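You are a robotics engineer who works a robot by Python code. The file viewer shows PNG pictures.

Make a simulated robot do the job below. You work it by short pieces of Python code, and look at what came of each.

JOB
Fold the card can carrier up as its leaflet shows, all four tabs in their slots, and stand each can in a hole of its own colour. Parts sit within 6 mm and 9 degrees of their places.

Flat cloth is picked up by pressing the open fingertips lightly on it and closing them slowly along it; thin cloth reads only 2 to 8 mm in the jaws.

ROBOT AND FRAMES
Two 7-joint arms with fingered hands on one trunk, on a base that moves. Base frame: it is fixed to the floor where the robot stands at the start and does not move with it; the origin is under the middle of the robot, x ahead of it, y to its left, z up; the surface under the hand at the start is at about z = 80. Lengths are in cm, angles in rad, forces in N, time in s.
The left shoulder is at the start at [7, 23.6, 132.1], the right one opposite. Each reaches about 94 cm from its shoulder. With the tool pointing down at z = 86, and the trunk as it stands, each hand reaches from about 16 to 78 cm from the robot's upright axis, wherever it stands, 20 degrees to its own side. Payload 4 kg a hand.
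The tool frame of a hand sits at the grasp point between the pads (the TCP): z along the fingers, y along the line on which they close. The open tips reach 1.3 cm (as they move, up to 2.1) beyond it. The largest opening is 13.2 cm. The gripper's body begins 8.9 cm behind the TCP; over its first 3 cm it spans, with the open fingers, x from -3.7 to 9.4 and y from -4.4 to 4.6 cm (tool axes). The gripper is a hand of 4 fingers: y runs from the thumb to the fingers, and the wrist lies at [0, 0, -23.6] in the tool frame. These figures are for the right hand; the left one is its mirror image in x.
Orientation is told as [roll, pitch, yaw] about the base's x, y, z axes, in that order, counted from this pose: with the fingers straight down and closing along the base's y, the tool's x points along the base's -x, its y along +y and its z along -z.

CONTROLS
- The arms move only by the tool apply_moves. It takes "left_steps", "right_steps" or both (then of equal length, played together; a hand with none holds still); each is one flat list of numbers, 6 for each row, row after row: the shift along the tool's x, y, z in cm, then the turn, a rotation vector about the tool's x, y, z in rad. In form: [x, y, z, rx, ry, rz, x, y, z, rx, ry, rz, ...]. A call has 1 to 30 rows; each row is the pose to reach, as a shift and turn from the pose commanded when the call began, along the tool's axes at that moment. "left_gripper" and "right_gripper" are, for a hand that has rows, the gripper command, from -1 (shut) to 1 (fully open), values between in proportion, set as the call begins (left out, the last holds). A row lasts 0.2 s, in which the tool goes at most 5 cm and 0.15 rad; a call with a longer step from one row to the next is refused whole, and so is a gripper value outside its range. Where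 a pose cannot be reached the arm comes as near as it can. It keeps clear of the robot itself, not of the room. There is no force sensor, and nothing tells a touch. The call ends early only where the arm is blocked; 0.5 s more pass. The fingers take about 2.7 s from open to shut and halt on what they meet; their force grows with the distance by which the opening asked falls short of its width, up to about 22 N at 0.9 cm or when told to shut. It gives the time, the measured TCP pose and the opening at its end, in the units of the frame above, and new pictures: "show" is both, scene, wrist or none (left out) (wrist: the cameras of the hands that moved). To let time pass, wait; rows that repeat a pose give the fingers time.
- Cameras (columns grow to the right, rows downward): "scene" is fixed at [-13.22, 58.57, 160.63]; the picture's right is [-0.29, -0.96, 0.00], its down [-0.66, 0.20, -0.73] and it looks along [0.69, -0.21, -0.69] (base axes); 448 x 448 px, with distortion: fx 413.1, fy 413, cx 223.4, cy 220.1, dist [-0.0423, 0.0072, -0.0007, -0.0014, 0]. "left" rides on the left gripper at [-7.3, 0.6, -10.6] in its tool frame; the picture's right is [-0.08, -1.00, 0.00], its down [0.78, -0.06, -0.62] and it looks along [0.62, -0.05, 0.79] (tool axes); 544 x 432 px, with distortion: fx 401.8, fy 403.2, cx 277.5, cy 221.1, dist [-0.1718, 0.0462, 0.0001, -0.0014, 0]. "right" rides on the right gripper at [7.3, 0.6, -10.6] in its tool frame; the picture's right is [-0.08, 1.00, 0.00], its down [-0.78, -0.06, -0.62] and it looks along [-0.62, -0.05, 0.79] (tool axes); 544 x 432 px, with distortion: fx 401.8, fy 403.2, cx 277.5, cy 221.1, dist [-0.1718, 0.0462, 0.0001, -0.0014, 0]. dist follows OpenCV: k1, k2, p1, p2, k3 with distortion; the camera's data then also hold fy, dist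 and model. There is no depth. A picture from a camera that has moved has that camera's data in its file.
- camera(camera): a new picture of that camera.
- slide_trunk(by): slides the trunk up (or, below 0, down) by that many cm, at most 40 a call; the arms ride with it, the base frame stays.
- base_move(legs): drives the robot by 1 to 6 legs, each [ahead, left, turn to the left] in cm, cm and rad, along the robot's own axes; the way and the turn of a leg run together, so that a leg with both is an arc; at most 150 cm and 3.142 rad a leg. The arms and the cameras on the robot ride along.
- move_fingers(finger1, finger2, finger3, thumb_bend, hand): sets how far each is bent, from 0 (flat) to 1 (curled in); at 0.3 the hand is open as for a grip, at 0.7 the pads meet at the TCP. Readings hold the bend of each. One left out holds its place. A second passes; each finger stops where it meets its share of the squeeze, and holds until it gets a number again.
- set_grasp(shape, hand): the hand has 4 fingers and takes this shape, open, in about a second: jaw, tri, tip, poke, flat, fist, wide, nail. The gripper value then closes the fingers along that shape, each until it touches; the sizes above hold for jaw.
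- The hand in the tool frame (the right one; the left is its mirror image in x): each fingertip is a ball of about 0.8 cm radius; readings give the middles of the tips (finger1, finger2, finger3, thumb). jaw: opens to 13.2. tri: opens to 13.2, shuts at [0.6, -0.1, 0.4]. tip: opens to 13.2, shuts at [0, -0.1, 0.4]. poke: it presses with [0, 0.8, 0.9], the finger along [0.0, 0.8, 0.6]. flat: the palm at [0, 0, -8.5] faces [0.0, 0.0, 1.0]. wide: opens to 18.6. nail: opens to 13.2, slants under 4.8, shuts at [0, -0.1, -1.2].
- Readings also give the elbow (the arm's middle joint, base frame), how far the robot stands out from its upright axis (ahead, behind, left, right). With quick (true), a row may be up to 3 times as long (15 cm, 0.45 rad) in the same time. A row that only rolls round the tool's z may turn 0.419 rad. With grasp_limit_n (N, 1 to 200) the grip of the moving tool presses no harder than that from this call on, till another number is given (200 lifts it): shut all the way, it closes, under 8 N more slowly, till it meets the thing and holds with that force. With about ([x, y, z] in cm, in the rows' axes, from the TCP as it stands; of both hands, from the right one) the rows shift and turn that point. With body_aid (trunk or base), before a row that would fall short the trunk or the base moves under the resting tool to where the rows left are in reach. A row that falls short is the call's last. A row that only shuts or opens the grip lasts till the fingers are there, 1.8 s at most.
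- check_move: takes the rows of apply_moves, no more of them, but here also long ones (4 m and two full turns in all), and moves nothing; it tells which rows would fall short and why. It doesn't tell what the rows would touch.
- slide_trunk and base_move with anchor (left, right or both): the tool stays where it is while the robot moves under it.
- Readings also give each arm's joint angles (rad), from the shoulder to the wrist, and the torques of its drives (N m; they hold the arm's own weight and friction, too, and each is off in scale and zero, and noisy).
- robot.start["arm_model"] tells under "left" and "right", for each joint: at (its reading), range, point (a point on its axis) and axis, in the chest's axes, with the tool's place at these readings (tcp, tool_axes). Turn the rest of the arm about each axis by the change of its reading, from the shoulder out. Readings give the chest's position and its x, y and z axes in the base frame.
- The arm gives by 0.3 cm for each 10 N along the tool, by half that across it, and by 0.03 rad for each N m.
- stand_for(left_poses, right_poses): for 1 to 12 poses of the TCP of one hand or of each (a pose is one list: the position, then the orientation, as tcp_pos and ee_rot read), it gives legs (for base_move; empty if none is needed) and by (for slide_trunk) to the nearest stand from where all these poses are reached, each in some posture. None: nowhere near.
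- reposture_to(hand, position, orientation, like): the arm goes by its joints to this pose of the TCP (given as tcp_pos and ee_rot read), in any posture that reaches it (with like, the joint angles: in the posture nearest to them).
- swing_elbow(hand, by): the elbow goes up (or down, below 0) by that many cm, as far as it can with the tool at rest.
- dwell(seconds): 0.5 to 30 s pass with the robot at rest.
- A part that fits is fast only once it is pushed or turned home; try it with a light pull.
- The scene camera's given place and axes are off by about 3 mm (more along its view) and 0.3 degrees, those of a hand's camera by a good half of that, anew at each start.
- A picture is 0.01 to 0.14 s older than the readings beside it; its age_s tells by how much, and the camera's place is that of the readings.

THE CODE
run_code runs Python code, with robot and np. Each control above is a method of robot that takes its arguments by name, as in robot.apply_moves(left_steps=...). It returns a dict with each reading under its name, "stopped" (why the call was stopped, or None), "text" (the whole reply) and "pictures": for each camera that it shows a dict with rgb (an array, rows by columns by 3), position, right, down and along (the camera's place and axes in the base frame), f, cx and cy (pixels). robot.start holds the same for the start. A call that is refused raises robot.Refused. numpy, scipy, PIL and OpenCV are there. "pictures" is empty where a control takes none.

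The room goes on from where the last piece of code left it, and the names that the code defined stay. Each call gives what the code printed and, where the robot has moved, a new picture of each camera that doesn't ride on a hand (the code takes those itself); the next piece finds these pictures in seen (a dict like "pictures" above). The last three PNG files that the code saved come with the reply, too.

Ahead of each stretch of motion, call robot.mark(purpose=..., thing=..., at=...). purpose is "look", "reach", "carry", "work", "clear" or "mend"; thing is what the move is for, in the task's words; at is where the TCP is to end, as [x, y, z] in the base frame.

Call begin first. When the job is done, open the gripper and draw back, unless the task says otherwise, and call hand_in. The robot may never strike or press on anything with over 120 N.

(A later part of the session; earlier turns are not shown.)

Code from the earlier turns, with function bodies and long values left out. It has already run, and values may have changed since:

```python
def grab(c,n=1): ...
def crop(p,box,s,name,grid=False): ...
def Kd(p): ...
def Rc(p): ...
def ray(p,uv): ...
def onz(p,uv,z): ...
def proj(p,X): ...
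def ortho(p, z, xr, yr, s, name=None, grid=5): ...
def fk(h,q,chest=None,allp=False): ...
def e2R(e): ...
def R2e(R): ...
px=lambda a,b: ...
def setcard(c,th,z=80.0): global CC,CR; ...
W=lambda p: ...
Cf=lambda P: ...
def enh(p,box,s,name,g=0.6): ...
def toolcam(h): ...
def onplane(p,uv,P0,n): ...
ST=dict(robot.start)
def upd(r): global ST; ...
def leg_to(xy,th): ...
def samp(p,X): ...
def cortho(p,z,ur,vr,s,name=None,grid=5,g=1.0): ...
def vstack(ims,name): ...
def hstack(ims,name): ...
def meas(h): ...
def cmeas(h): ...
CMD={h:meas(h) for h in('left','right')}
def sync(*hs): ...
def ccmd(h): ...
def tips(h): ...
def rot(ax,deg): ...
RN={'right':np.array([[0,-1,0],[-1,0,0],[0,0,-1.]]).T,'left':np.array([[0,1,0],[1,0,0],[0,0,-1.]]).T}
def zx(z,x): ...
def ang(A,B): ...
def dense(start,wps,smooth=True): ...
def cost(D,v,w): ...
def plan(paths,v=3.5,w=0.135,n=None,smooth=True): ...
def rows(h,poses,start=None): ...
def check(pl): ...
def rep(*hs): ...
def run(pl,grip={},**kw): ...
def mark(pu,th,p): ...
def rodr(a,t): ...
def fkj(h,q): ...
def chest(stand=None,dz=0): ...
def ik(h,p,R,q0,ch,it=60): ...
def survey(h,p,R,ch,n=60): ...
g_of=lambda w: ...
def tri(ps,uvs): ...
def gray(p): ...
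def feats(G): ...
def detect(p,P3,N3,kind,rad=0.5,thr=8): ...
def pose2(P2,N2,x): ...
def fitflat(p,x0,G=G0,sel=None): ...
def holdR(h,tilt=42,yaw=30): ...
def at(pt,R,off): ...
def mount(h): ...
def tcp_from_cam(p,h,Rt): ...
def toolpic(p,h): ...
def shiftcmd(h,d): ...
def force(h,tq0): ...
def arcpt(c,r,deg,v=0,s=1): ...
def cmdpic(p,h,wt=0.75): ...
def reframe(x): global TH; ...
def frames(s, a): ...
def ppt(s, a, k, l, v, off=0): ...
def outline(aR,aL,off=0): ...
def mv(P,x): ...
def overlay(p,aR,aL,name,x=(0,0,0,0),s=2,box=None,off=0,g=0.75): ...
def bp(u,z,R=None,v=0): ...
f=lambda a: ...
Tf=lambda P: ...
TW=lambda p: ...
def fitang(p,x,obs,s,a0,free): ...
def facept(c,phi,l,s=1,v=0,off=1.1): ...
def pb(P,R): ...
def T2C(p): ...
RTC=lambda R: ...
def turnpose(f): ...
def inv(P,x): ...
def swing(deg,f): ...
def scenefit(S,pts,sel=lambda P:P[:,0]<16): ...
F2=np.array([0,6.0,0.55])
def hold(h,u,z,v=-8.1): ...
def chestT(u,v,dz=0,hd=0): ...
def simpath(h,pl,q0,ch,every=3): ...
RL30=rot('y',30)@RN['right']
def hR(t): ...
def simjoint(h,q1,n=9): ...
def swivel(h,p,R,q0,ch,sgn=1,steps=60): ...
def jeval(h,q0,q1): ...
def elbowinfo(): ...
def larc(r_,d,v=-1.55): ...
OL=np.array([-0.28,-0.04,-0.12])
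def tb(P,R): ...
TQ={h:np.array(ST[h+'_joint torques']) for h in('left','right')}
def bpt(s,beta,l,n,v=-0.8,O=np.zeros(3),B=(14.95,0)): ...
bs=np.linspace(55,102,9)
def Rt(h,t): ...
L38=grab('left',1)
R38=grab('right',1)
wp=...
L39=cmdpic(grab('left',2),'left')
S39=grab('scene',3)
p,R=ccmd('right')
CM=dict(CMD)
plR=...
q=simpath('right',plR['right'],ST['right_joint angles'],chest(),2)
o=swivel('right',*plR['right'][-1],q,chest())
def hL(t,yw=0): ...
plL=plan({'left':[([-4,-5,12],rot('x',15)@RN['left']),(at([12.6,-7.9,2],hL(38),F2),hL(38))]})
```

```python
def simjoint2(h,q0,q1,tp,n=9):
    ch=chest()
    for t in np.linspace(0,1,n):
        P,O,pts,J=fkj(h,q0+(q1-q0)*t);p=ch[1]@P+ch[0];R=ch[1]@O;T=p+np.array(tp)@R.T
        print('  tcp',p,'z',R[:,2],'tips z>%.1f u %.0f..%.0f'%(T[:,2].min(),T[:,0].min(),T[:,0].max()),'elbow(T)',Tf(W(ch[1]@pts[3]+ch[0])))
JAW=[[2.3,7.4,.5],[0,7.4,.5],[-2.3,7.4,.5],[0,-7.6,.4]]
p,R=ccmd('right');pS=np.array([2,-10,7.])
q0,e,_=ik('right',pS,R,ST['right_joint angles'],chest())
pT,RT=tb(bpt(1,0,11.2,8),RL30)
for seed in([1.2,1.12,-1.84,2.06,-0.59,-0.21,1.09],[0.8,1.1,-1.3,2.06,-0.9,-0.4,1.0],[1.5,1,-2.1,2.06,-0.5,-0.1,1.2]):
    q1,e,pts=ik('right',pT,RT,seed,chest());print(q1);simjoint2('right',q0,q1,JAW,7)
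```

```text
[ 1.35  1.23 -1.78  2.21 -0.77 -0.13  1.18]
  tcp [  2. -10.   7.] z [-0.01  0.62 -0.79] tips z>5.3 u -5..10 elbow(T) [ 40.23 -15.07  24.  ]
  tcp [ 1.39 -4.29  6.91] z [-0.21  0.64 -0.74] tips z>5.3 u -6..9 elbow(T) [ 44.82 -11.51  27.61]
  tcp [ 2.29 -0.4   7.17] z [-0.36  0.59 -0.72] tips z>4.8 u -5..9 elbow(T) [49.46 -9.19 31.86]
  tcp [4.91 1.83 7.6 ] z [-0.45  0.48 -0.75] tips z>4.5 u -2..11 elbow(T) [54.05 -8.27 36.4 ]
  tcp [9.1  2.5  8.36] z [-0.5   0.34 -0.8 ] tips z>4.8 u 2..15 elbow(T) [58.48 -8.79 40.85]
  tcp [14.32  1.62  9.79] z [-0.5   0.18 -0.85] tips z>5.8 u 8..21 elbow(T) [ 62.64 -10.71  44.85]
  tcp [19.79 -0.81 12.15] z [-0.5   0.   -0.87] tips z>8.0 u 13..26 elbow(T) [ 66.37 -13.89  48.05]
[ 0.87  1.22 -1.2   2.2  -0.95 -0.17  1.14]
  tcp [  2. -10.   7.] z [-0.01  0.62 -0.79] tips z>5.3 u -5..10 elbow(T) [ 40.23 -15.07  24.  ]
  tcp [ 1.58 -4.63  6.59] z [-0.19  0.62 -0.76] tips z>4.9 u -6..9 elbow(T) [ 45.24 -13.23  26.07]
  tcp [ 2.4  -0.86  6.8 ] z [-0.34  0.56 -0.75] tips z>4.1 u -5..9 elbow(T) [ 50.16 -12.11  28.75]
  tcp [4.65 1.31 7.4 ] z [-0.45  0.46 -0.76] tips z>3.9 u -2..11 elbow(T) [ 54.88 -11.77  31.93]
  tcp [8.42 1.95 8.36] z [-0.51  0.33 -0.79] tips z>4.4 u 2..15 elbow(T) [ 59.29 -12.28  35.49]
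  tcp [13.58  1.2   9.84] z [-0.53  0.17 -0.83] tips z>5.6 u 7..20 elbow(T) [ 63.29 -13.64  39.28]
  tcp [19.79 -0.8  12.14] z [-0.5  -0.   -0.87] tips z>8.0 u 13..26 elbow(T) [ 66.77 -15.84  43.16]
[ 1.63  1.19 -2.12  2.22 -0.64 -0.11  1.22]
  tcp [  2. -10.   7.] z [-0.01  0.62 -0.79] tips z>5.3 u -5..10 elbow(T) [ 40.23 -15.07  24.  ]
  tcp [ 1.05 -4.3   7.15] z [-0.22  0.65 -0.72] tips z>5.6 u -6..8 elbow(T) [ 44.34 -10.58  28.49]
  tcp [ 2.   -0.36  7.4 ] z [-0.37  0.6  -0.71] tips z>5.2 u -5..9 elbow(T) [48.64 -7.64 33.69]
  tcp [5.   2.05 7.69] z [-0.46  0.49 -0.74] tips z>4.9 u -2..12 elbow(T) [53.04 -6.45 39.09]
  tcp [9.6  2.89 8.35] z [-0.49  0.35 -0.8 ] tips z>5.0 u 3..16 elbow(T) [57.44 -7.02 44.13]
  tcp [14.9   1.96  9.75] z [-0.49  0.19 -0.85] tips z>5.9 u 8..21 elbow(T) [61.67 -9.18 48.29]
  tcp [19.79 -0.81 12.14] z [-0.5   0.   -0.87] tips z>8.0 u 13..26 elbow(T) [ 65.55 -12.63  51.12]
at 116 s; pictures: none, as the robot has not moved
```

```python
p,R=ccmd('right');pl_,Rl_=ccmd('left');pS=np.array([3,-10,8.])
pT,RT=tb(bpt(1,0,11.4,10.5),RL30)
mark('reach','right top panel',pT)
run(plan({'right':[(p+[0.3,-0.3,2.5],R),(pS,R)],'left':[(pl_+[1,-1,4],Rl_)]}))
upd(robot.set_grasp(shape='jaw',hand='right'));upd(robot.set_grasp(shape='poke',hand='left'))
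upd(robot.move_fingers(finger2=0.38,thumb_bend=0.38,hand='left'))
q1,e,pts=ik('right',pT,RT,[1.4,1.15,-1.85,2.1,-0.7,-0.15,1.15],chest());simjoint2('right',np.array(ST['right_joint angles']),q1,JAW,7)
upd(robot.reposture_to(hand='right',position=W(pT).tolist(),orientation=R2e(CR@RT).tolist(),like=q1.tolist()))
CMD['right']=(W(pT),CR@RT);rep('right','left')
pl=plan({'left':[([-2,-6,12],rot('x',20)@RN['left']),(at([12.6,-7.9,2],hL(38),F2),hL(38))],'right':[tb(bpt(1,0,11.3,5),RL30),tb(bpt(1,0,10.9,1.5),RL30)]})
check(pl)
```

```text
right tcp [ 3.06 -9.89  8.1 ] err [0.06 0.11 0.1 ] rerr [-0.12  0.01  0.31] elbow [ 36.23 -10.03  24.44] w 4.75 q [0.634, 0.304, -1.581, 2.058, -0.016, -1.955, 0.312]
   tips(tool) [[2.31, -2.25, -4.41], [0.0, 6.17, 0.56], [-2.32, -2.27, -4.43], [0.01, -5.61, 0.13]] tq [11.32, -1.93, 5.6, 7.13, 0.55, -0.09, -0.12]
left tcp [-12.55  -1.82  16.44] err [-0.29  0.02 -0.13] rerr [ 0.   -0.08  0.23] elbow [-33.25 -24.39  54.18] w 13.2 q [1.672, 0.56, -1.845, 1.735, -1.236, 0.143, 0.827]
   tips(tool) [[-2.29, 10.18, -1.07], [0.03, 7.36, 0.52], [2.35, 10.17, -1.14], [-0.05, -7.65, 0.44]] tq [18.53, -0.28, 8.71, -0.37, 0.22, 0.27, -0.07]
  tcp [  3.21 -10.34   8.16] z [-0.01  0.62 -0.79] tips z>6.4 u -4..11 elbow(T) [ 41.05 -14.56  24.41]
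  tcp [ 2.08 -4.34  8.5 ] z [-0.22  0.65 -0.73] tips z>6.9 u -5..9 elbow(T) [ 45.51 -10.79  28.51]
  tcp [ 2.61 -0.31  9.12] z [-0.38  0.6  -0.7 ] tips z>6.7 u -4..9 elbow(T) [50.04 -8.43 33.24]
  tcp [5.05 2.   9.78] z [-0.47  0.49 -0.73] tips z>6.7 u -2..12 elbow(T) [54.55 -7.64 38.16]
  tcp [ 9.23  2.7  10.68] z [-0.51  0.35 -0.79] tips z>7.1 u 2..16 elbow(T) [58.93 -8.43 42.81]
  tcp [14.51  1.78 12.2 ] z [-0.51  0.18 -0.84] tips z>8.2 u 8..21 elbow(T) [ 63.04 -10.71  46.78]
  tcp [19.99 -0.8  14.64] z [-0.5   0.   -0.87] tips z>10.5 u 13..26 elbow(T) [ 66.72 -14.23  49.7 ]
right tcp [19.97 -0.76 14.6 ] err [-0.01  0.04 -0.04] rerr [-0.    0.25  0.25] elbow [62.27 -8.06 48.94] w 13.2 q [1.368, 1.269, -1.724, 2.267, -0.826, -0.112, 1.222]
   tips(tool) [[2.37, 7.39, 0.5], [0.01, 7.33, 0.59], [-2.25, 7.31, 0.46], [0.0, -7.6, 0.37]] tq [11.57, 4.55, 8.12, 3.23, 1.12, 0.27, -0.02]
left tcp [-12.29  -1.79  16.66] err [-0.03  0.05  0.09] rerr [-0.11  0.04  0.11] elbow [-33.39 -24.05  54.03] w 7.16 q [1.672, 0.56, -1.845, 1.737, -1.236, 0.141, 0.829]
   tips(tool) [[-2.4, 1.11, -3.32], [-0.04, 6.11, 0.5], [2.31, 1.02, -3.31], [-0.02, -6.4, 0.3]] tq [19.25, 0.03, 8.55, -0.13, 0.28, 0.17, 0.04]
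every row is in reach
left fingertips at the last pose, as now bent (base frame): [[48.9, 30.7, 83.7], [53.4, 26.0, 82.2], [52.5, 31.0, 86.5], [52.4, 38.4, 82.2]]
right fingertips at the last pose, as now bent (base frame): [[58.3, 26.2, 89.0], [60.6, 26.4, 88.9], [62.9, 26.5, 89.0], [61.5, 13.4, 81.6]]
at 125 s; pictures: scene
```

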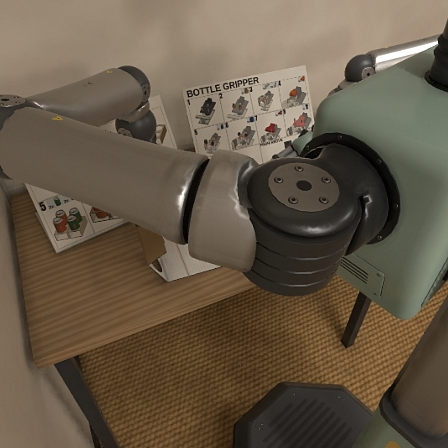

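```python
mark('reach','right top panel',pl['right'][-1][0])
run(pl);print(tips('left'),tips('right'))
TQ={h:np.array(ST[h+'_joint torques']) for h in('left','right')}
R40=cmdpic(grab('right',2),'right');L40=cmdpic(grab('left',2),'left')
xr=fitflat(R40,[0,0,0,0],sel=lambda P:(P[:,0]<22.5)&(P[:,0]>-15));xl=fitflat(L40,[-.3,0,0,-.1],sel=lambda P:(P[:,0]<22.5)&(P[:,0]>-15));print(xr[:3],xl[:3])
overlay(R40,[0,0,88],[0,62,90],'a.png');overlay(L40,[0,0,88],[0,62,90],'b.png',(OL[0],OL[1],0,OL[2]));
```

```text
left tcp [ 6.57 -8.19  2.35] err [-0.02  0.05  0.  ] rerr [0.16 0.03 0.14] elbow [-19.8  -16.95  40.52] w 7.16 q [1.292, 0.091, -2.175, 2.007, -0.998, -1.176, 1.454]
   tips(tool) [[-2.4, 1.11, -3.32], [-0.04, 6.11, 0.5], [2.31, 1.02, -3.31], [-0.02, -6.4, 0.3]] tq [14.66, -0.91, 6.57, 3.47, 0.19, -0.63, 0.04]
right tcp [19.59 -0.86  5.59] err [ 0.11 -0.06 -0.05] rerr [-0.    0.25  0.25] elbow [60.07 -6.73 45.6 ] w 13.2 q [1.234, 1.166, -1.866, 2.103, -0.595, -0.183, 1.054]
   tips(tool) [[2.37, 7.39, 0.5], [0.01, 7.33, 0.59], [-2.25, 7.31, 0.46], [0.0, -7.6, 0.37]] tq [12.86, 5.68, 7.73, 3.89, 0.98, 0.51, -0.02]
[[  7.68 -12.13   3.49]
 [ 12.69  -7.9    2.01]
 [  7.54  -8.42   6.39]
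 [  0.18  -8.04   2.02]] [[12.97 -3.25  8.88]
 [12.97 -0.89  8.77]
 [13.04  1.37  8.88]
 [25.97 -0.83  1.44]]
(array([-0.36, -0.03, -0.01, -0.16]), np.int64(53), np.float64(0.025036087949384063)) (array([-0.37,  0.1 , -0.  , -0.05]), np.int64(21), np.float64(0.024979246061283506))
at 128 s; pictures: scene, a.png, b.png
```

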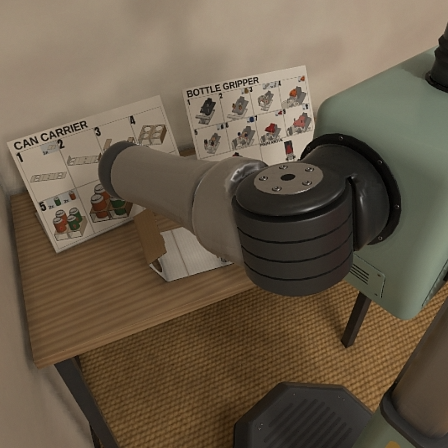

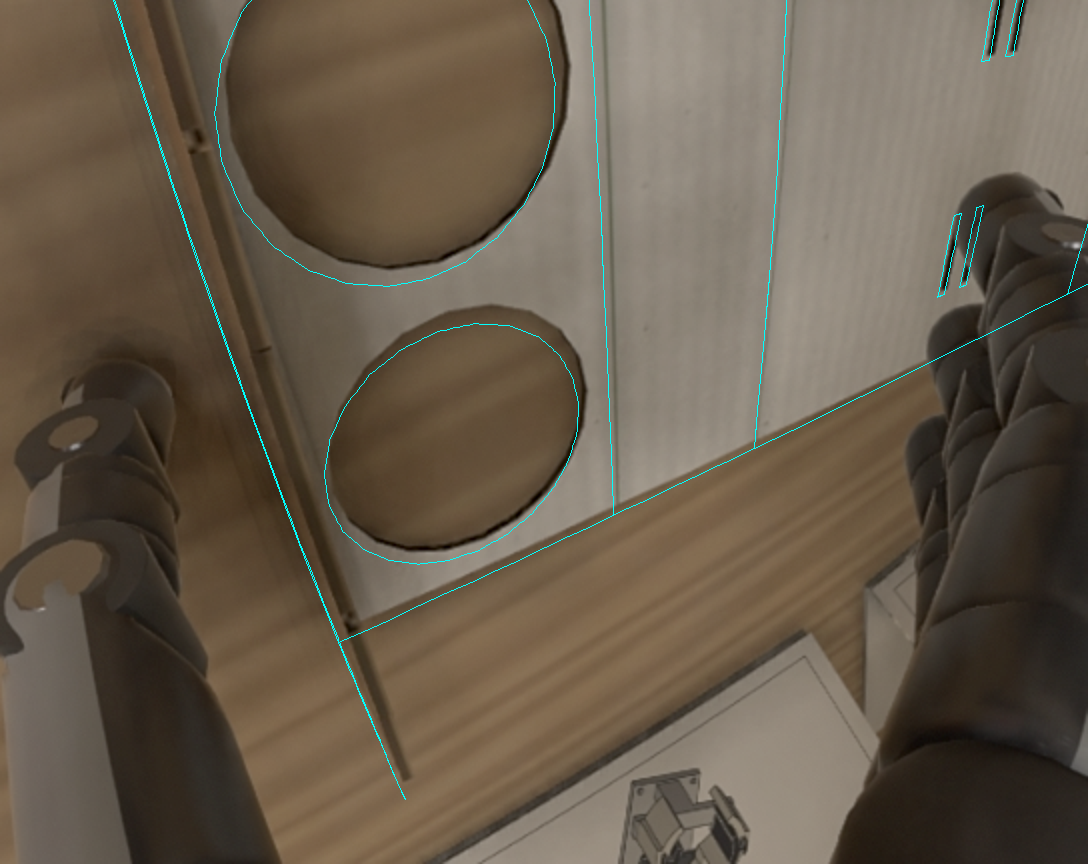

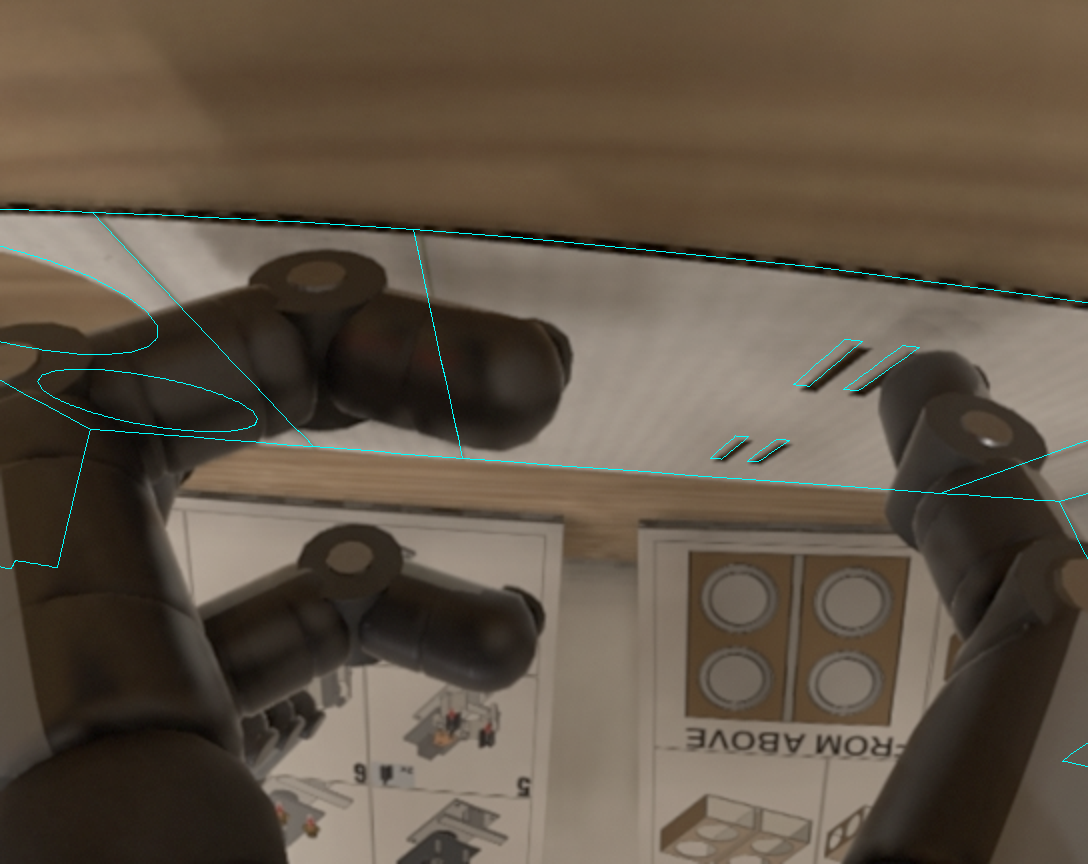

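```python
reframe([-0.3,0.02,-0.008,-0.08])
mark('work','fold right top panel',tb(bpt(1,102,9.36,-0.1),Rt('right',5))[0])
run(plan({'left':[(at([12.5,-7.85,0.45],hL(38),F2),hL(38))],'right':[tb(bpt(1,0,10.2,1.0),RL30)]},n=4))
wp=[tb(bpt(1,0,l,1.0),RL30) for l in(9.8,9.4,9.3)]+[tb(bpt(1,b,9.32,1.0-0.85*np.radians(b)),RL30) for b in(3,8,14,21,28,35,42,48,51)]
run({'right':wp})
for h in TQ: print(h,'F',force(h,TQ[h]))
R41=grab('right',1)
overlay(R41,[0,50,90],[0,62,90],'a.png');
```

```text
left tcp [ 6.7  -8.07  1.5 ] err [0.21 0.12 0.7 ] rerr [ 0.56  0.04 -0.2 ] elbow [-18.91 -16.84  41.48] w 7.51 q [1.325, 0.073, -2.255, 1.995, -0.855, -1.169, 1.386]
   tips(tool) [[-2.4, 1.11, -3.32], [0.04, 6.02, 0.63], [2.31, 1.02, -3.31], [0.01, -6.79, 0.36]] tq [9.95, 2.92, -0.63, 0.33, -1.21, 1.89, 0.3]
right tcp [18.76 -0.84  5.19] err [-0.03 -0.04  0.05] rerr [0.06 0.37 0.14] elbow [59.52 -5.45 44.8 ] w 13.2 q [1.218, 1.124, -1.861, 2.086, -0.585, -0.206, 1.077]
   tips(tool) [[2.37, 7.39, 0.5], [0.01, 7.33, 0.59], [-2.25, 7.31, 0.46], [0.0, -7.6, 0.37]] tq [13.73, 4.6, 7.68, 3.95, 0.97, 0.44, 0.0]
right tcp [14.25 -0.74 11.53] err [-0.02  0.06 -0.  ] rerr [0.06 0.37 0.14] elbow [56.77 -3.19 46.7 ] w 13.17 q [1.328, 1.052, -1.763, 2.175, -0.763, -0.222, 1.299]
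   tips(tool) [[2.37, 7.39, 0.5], [0.01, 7.33, 0.59], [-2.25, 7.31, 0.46], [-0.05, -7.59, 0.25]] tq [13.99, 4.13, 7.76, 3.48, 1.14, 0.31, -0.11]
left F [ 4.   -0.44 17.79]
right F [ 3.61 -1.24  1.88]
at 134 s; pictures: scene, a.png
```

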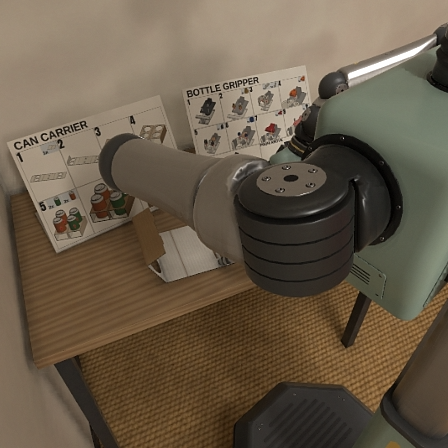

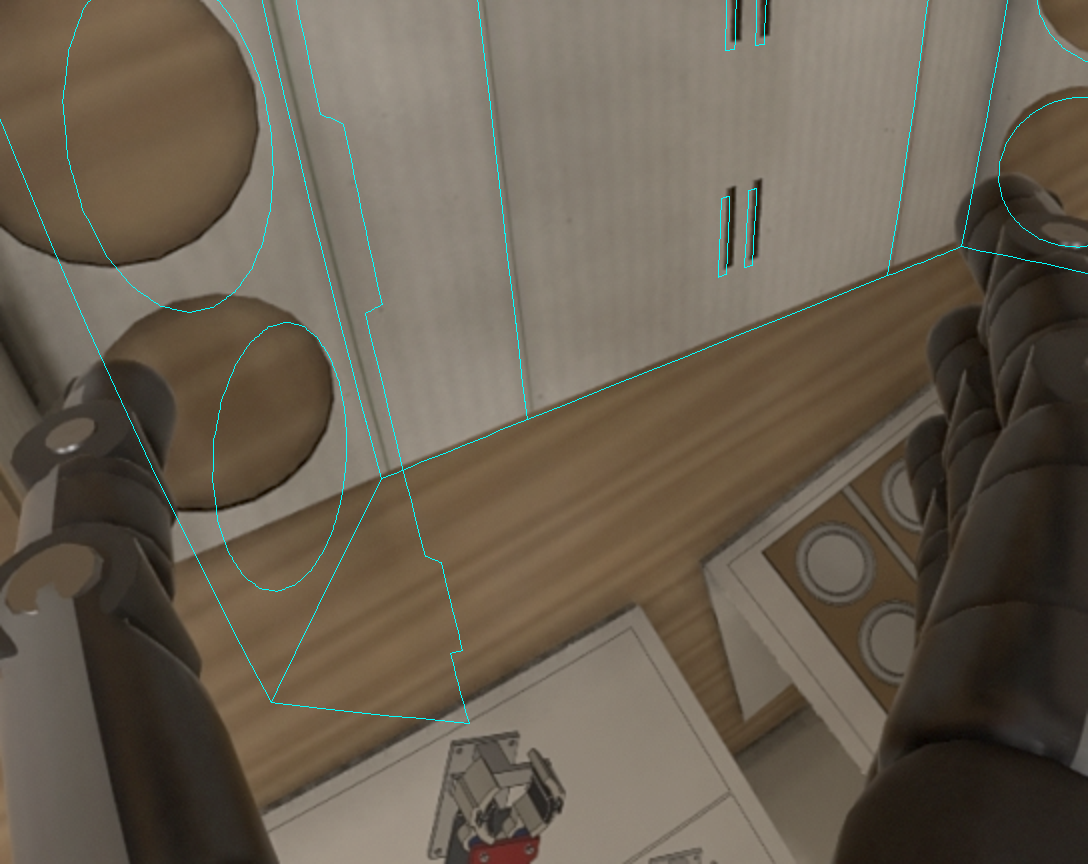

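```python
print(fitflat(R41,[0,0,0,0],sel=lambda P:(P[:,0]<22.5)&(P[:,0]>-15))[:3])
mark('mend','right top panel',tb(bpt(1,0,10.7,1.3),RL30)[0])
run(plan({'right':[tb(bpt(1,0,8,8.2),RL30),tb(bpt(1,0,11.2,7.2),RL30),tb(bpt(1,0,11.2,3.5),RL30),tb(bpt(1,0,10.6,1.2),RL30)]},v=2.5))
TQ['right']=np.array(ST['right_joint torques'])
R42=cmdpic(grab('right',2),'right');L42=grab('left',2)
xr=fitflat(R42,[0,0,0,0],sel=lambda P:(P[:,0]<22.5)&(P[:,0]>-15));print(xr[:3])
overlay(R42,[0,0,88],[0,62,90],'a.png',xr[0]);overlay(L42,[0,0,88],[0,62,90],'b.png');print(tips('right'))
```

```text
(array([-0.27, -0.22,  0.01, -0.09]), np.int64(71), np.float64(0.02406200577596234))
right tcp [19.28 -0.75  5.28] err [ 0.09  0.05 -0.06] rerr [0.06 0.37 0.25] elbow [60.   -5.77 45.09] w 13.16 q [1.22, 1.141, -1.857, 2.093, -0.59, -0.199, 1.07]
   tips(tool) [[2.37, 7.39, 0.5], [0.01, 7.33, 0.59], [-2.25, 7.31, 0.46], [-0.05, -7.59, 0.25]] tq [12.74, 5.44, 7.64, 3.89, 1.11, 0.48, -0.1]
(array([-0.39, -0.07,  0.01, -0.08]), np.int64(50), np.float64(0.025643597926984195))
[[12.66 -3.16  8.58]
 [12.65 -0.8   8.48]
 [12.73  1.46  8.58]
 [25.7  -0.67  1.23]]
at 135 s; pictures: scene, a.png, b.png
```

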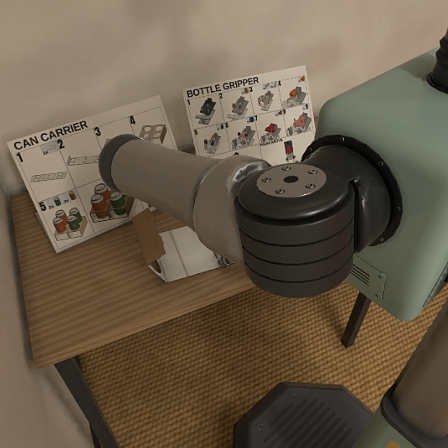

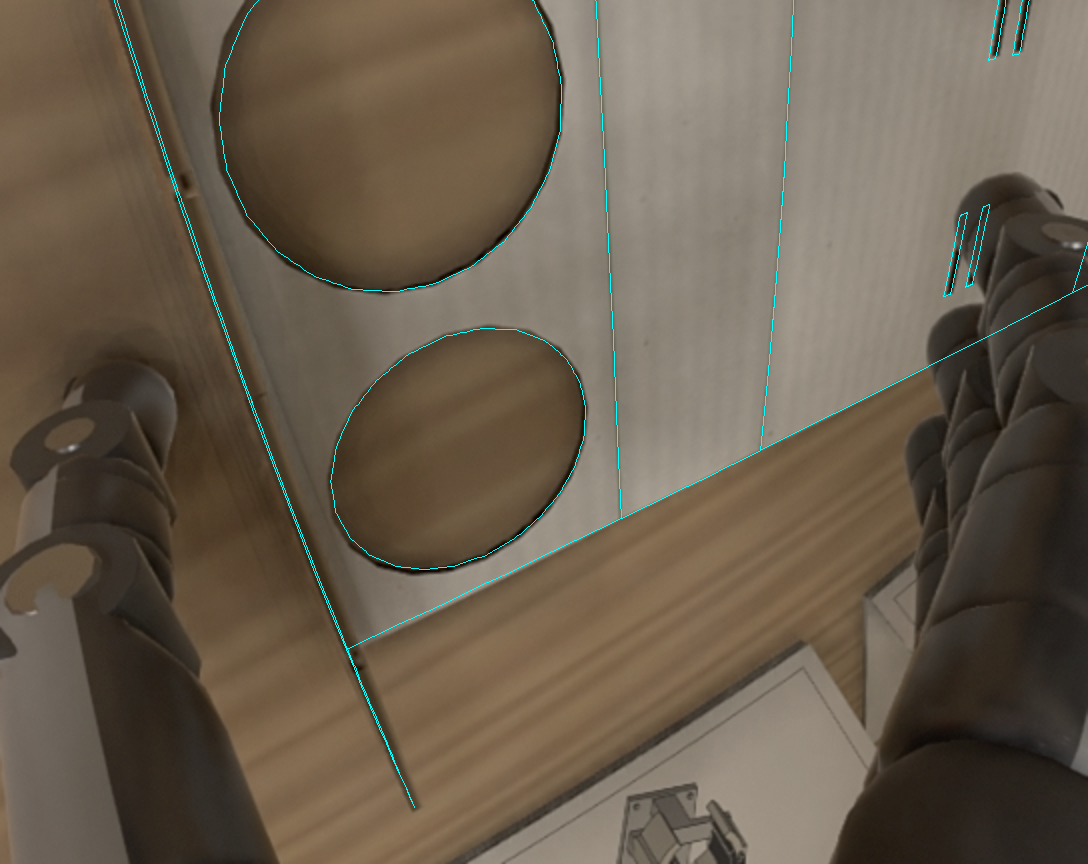

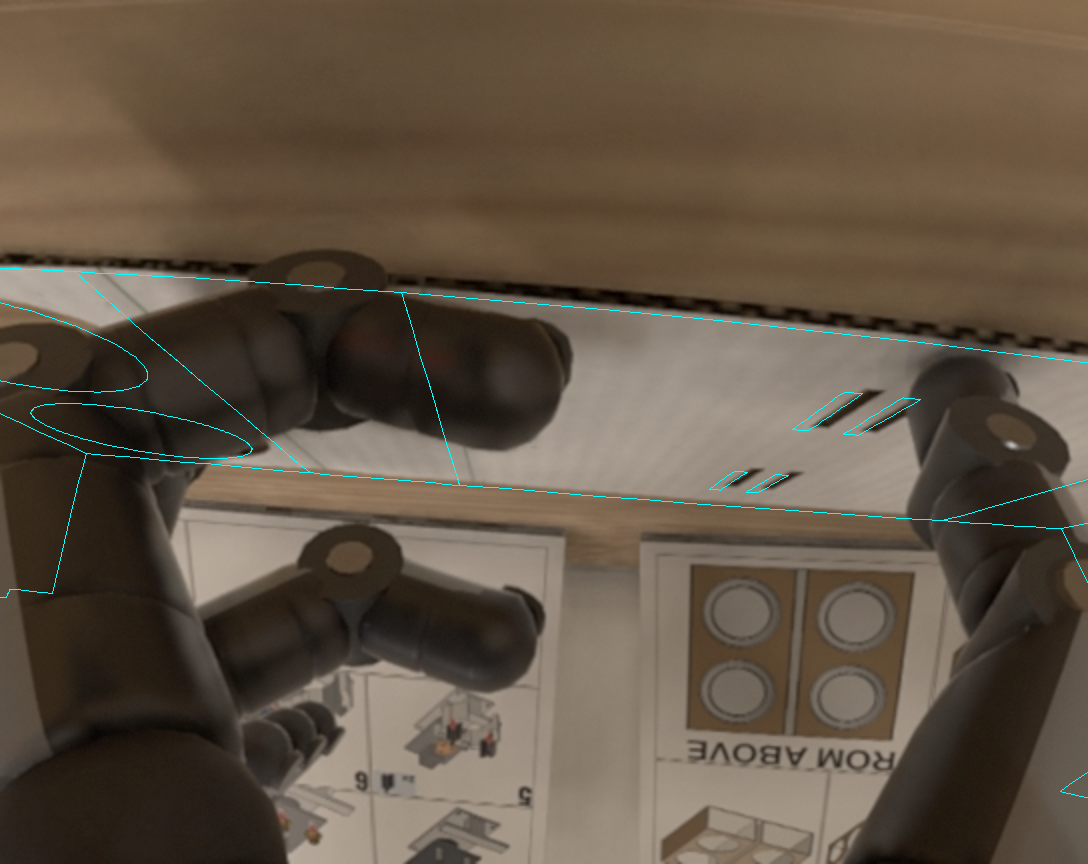

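```python
reframe([-0.35,-0.1,0.008,-0.05])
mark('work','fold right top panel',tb(bpt(1,102,9.36,-0.1),Rt('right',5))[0])
run({'right':[tb(bpt(1,0,l,0.95),RL30) for l in(10.1,9.6,9.2,9.0)]});print('F',force('right',TQ['right']))
R43=grab('right',1);xr=fitflat(R43,[0,0,0,0],sel=lambda P:(P[:,0]<20)&(P[:,0]>-15));print(xr[:3])
overlay(R43,[0,0,98],[0,62,90],'a.png',xr[0]);print(tips('right'))
```

```text
right tcp [17.78 -0.75  5.05] err [ 0.2   0.05 -0.04] rerr [-0.11 -0.61  0.19] elbow [58.34 -4.69 44.43] w 13.2 q [1.222, 1.079, -1.845, 2.075, -0.618, -0.225, 1.11]
   tips(tool) [[2.37, 7.39, 0.5], [0.01, 7.33, 0.59], [-2.25, 7.31, 0.46], [-0.05, -7.94, 0.19]] tq [13.83, 3.12, 8.48, 5.16, 2.23, 1.05, -0.03]
F [ 4.75  0.44 -0.25]
(array([ 0.17, -0.12, -0.  , -0.08]), np.int64(44), np.float64(0.017869788647590864))
[[11.1  -3.14  8.25]
 [11.1  -0.78  8.13]
 [11.18  1.48  8.23]
 [24.61 -0.69  0.99]]
at 136 s; pictures: scene, a.png
```

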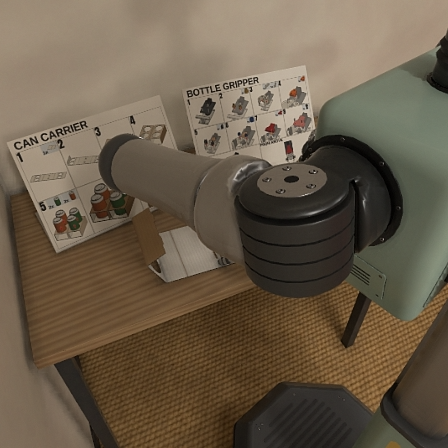

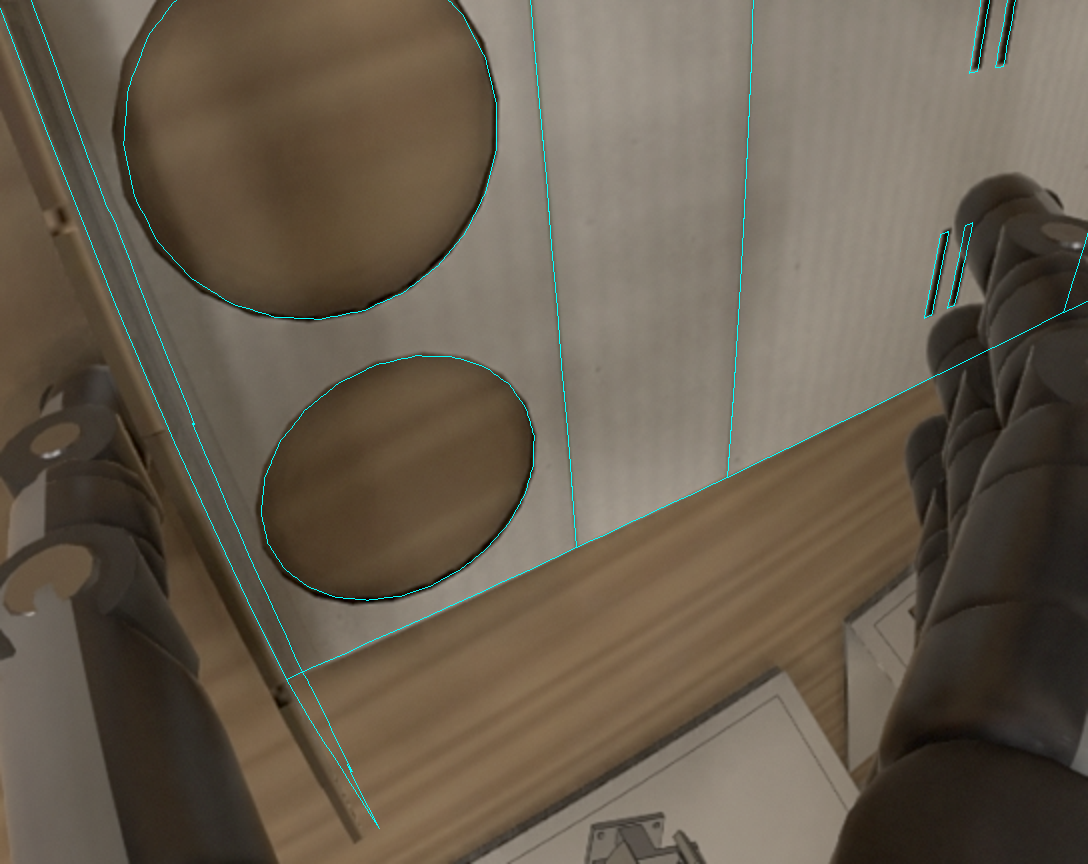

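```python
run({'right':[tb(bpt(1,b,8.85,0.95-0.85*np.radians(b)),RL30) for b in(0,3,7,12,17,22)]});print('F',force('right',TQ['right']))
R44=grab('right',1);xr=fitflat(R44,[0,0,0,0],sel=lambda P:(P[:,0]<15.5)&(P[:,0]>-15));print(xr[:3])
overlay(R44,[0,20,92],[0,62,90],'a.png',xr[0]);print(tips('right'))
```

```text
right tcp [16.78 -0.85  8.05] err [ 0.22 -0.05  0.02] rerr [ 0.23 -1.06  0.36] elbow [58.32 -4.42 45.75] w 13.2 q [1.272, 1.08, -1.806, 2.124, -0.702, -0.223, 1.185]
   tips(tool) [[2.37, 7.39, 0.5], [0.01, 7.33, 0.59], [-2.25, 7.31, 0.46], [0.0, -7.69, 0.26]] tq [14.47, 0.35, 9.36, 5.54, 2.92, 1.5, 0.13]
F [11.07  0.19  1.98]
(array([-0.26, -0.43,  0.02,  0.03]), np.int64(33), np.float64(0.018110195492495252))
[[10.09 -3.27 11.18]
 [10.08 -0.91 11.08]
 [10.15  1.35 11.19]
 [23.38 -0.79  4.1 ]]
at 138 s; pictures: scene, a.png
```

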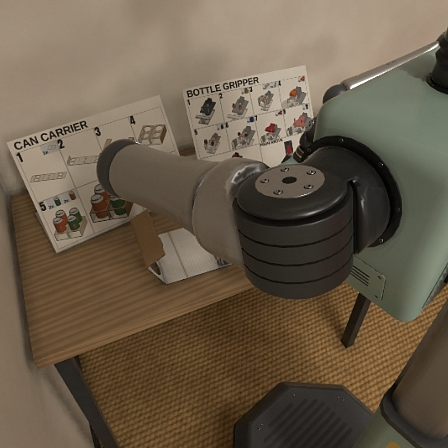

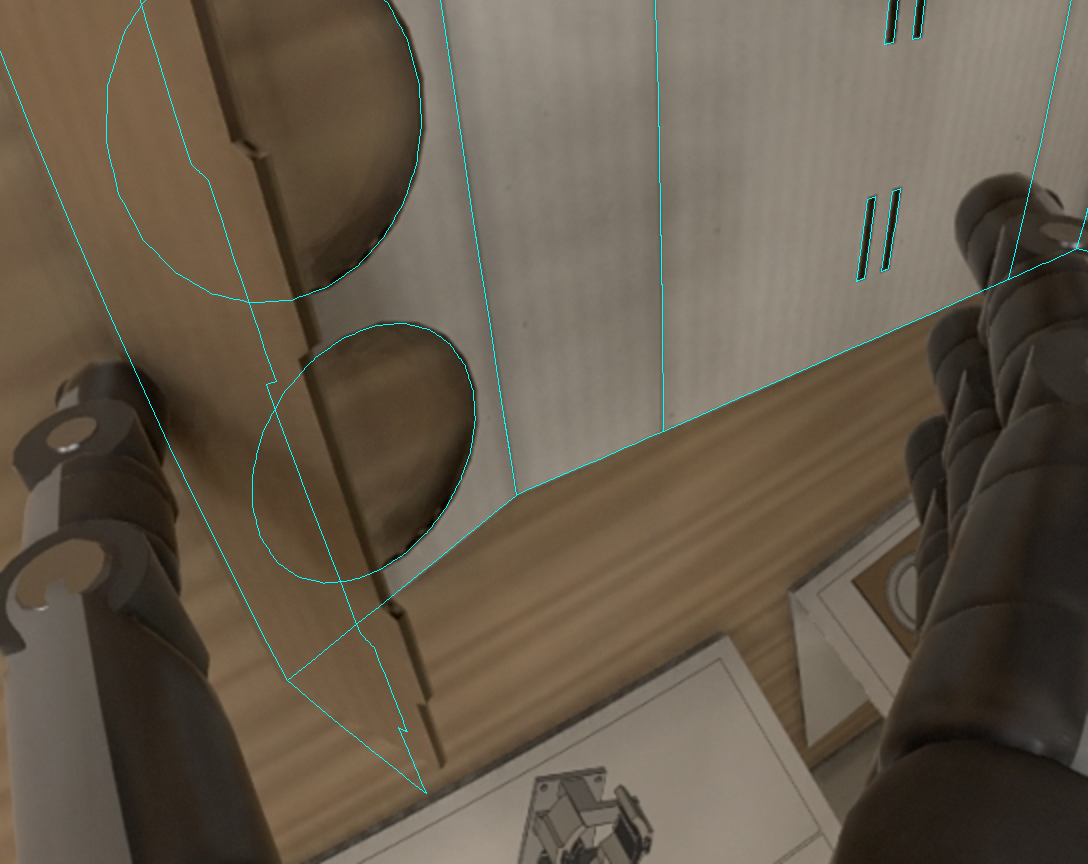

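```python
reframe([-0.2,-0.35,0.018,0])
wp=[tb(bpt(1,b,l,0.95-0.85*np.radians(b)),RL30) for b,l in((26,9.08),(32,9.12),(38,9.16),(44,9.2),(51,9.22))]
wp+=[tb(bpt(1,b,9.25,0.2-0.35*(b-51)/51),Rt('right',30-25*(b-51)/51)) for b in np.linspace(57,102,8)]
run({'right':wp});print('F',force('right',TQ['right']))
R45=grab('right',1);xr=fitflat(R45,[0,0,0,0],sel=lambda P:(P[:,0]<10)&(P[:,0]>-15));print(xr[:3])
overlay(R45,[0,100,88],[0,62,90],'a.png');print(tips('right'))
```

```text
right tcp [ 5.41 -0.72 10.46] err [-0.25  0.08  0.32] rerr [ 0.   -0.99  0.19] elbow [34.96  2.75 48.51] w 13.19 q [1.477, 0.372, -1.782, 1.791, -1.278, -0.152, 1.733]
   tips(tool) [[2.37, 7.39, 0.5], [0.01, 7.33, 0.59], [-2.25, 7.31, 0.46], [0.02, -7.38, 0.57]] tq [16.55, 2.75, 6.07, 2.03, 0.38, 0.41, 0.0]
F [ 1.33 -2.61 -1.23]
Traceback (most recent call last):
  File "code86", line 6, in <module>
    R45=grab('right',1);xr=fitflat(R45,[0,0,0,0],sel=lambda P:(P[:,0]<10)&(P[:,0]>-15));print(xr[:3])
                           ~~~~~~~^^^^^^^^^^^^^^^^^^^^^^^^^^^^^^^^^^^^^^^^^^^^^^^^^^^^^
  File "code14", line 54, in fitflat
    o=least_squares(res,x,loss='soft_l1',f_scale=0.03);x=o.x
  File "code14", line 53, in res
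    P,N=pose2(P2[ok],N2[ok],x);return ((onz(p,uv[ok],P[0,2])-P)*N).sum(1)
                                                     ~^^^^^
IndexError: index 0 is out of bounds for axis 0 with size 0
at 141 s; pictures: scene
```

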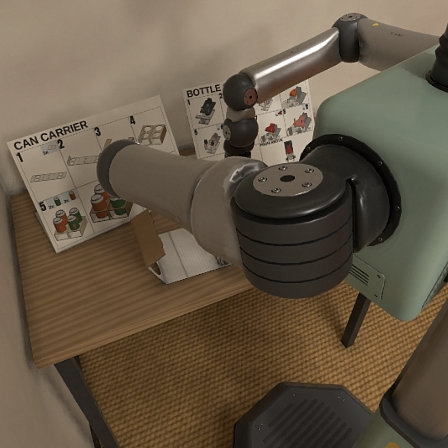

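```python
overlay(R45,[0,100,88],[0,62,90],'a.png');print(tips('right'))
L45=grab('left',1);overlay(L45,[0,100,88],[0,62,90],'b.png');
```

```text
[[-1.99 -3.12 10.48]
 [-1.95 -0.76 10.38]
 [-1.93  1.5  10.51]
 [12.73 -0.72  9.38]]
at 141 s; pictures: a.png, b.png
```

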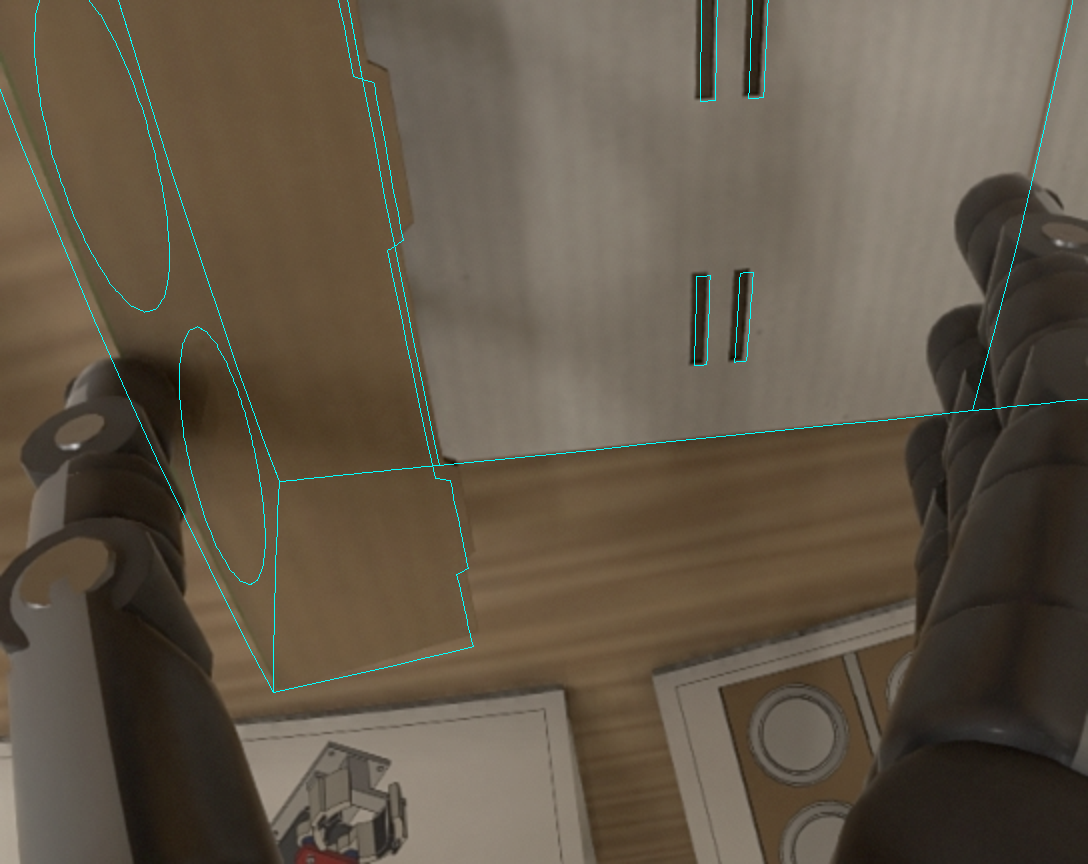

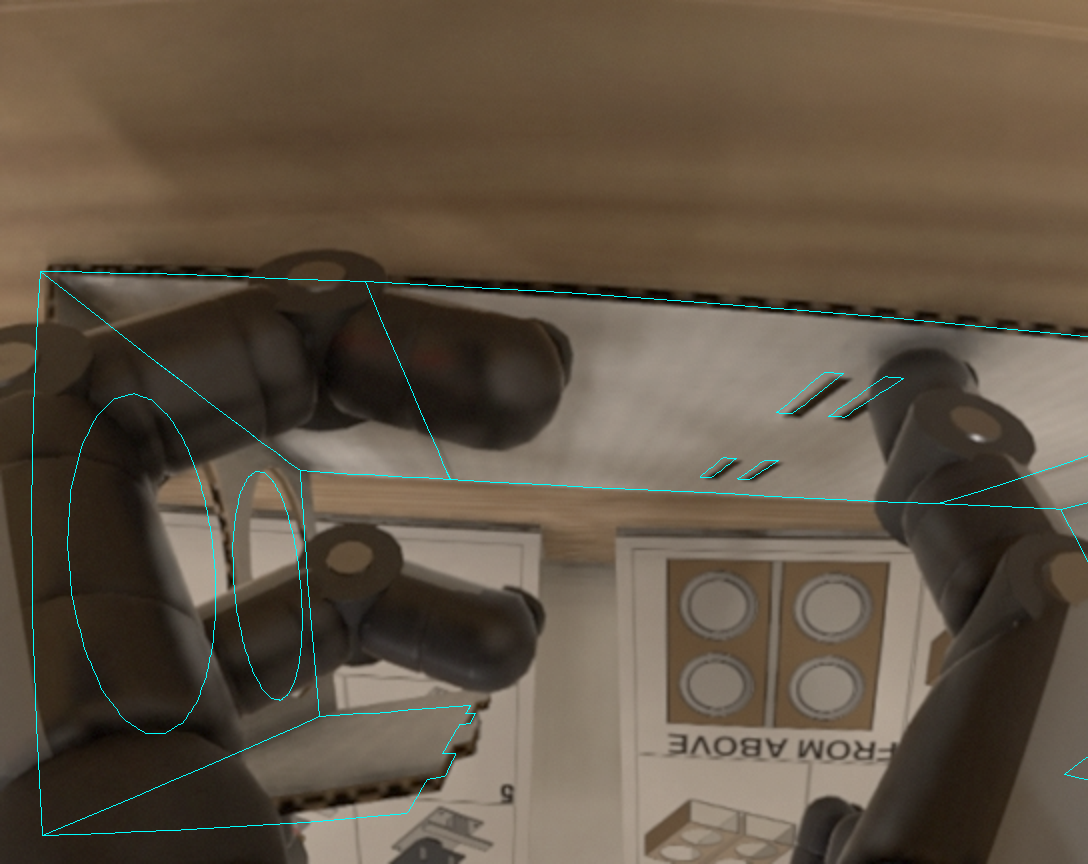

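```python
wp=[tb(bpt(1,b,l,n),Rt('right',t)) for b,l,n,t in((96,9.4,-0.1,6),(86,9.5,-0.05,9),(76,9.7,0,13),(67,10.0,0,17),(60,10.7,0,22))]
mark('clear','right top panel',wp[-1][0])
run({'right':wp})
p,R=ccmd('left')
mark('reach','right wall',tb(bpt(1,62,8.4,-1.9,0),RL30)[0])
pl=plan({'left':[(p+[-0.3,0,2],R),(at([-2.2,-7.85,2.0],hL(38),F2),hL(38))],'right':[tb(bpt(1,62,10.2,-2.0,-0.4),Rt('right',28)),tb(bpt(1,62,8.4,-1.9,0),RL30)]},v=3)
check(pl);run(pl)
TQ={h:np.array(ST[h+'_joint torques']) for h in('left','right')}
R46=cmdpic(grab('right',2),'right');L46=cmdpic(grab('left',2),'left')
overlay(R46,[0,63,90],[0,62,90],'a.png');overlay(L46,[0,63,90],[0,62,90],'b.png');
```

```text
right tcp [13.46 -0.65 12.62] err [0.04 0.15 0.14] rerr [0.17 0.12 0.19] elbow [52.75 -1.01 47.85] w 13.2 q [1.417, 0.897, -1.751, 2.143, -0.97, -0.225, 1.468]
   tips(tool) [[2.37, 7.39, 0.5], [0.01, 7.33, 0.59], [-2.25, 7.31, 0.46], [-0.02, -7.51, 0.34]] tq [16.11, 3.23, 8.33, 2.5, 0.99, 0.4, -0.09]
every row is in reach
left fingertips at the last pose, as now bent (base frame): [[47.2, 46.0, 83.5], [51.8, 40.9, 82.1], [50.9, 46.4, 86.4], [50.6, 53.6, 81.9]]
right fingertips at the last pose, as now bent (base frame): [[58.3, 32.3, 93.9], [60.6, 32.6, 93.8], [62.9, 32.7, 93.9], [61.8, 19.6, 86.6]]
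left tcp [-8.17 -8.2   2.46] err [ 0.03 -0.02  0.11] rerr [-0.12  0.08  0.01] elbow [-33.46 -24.15  47.  ] w 7.24 q [1.492, 0.545, -2.564, 2.142, 0.051, -1.025, 0.511]
   tips(tool) [[-2.4, 1.11, -3.32], [0.01, 6.09, 0.51], [2.31, 1.02, -3.31], [0.01, -6.54, 0.28]] tq [14.06, 0.36, 4.82, 3.49, 0.94, -0.32, 0.03]
right tcp [14.29  0.   10.78] err [0.09 0.   0.12] rerr [ 0.06 -0.15  0.08] elbow [56.72 -3.52 46.21] w 13.19 q [1.323, 1.023, -1.775, 2.126, -0.752, -0.199, 1.258]
   tips(tool) [[2.37, 7.39, 0.5], [0.01, 7.33, 0.59], [-2.25, 7.31, 0.46], [-0.02, -7.51, 0.34]] tq [14.42, 3.89, 8.23, 3.14, 1.19, 0.46, -0.08]
at 145 s; pictures: scene, a.png, b.png
```

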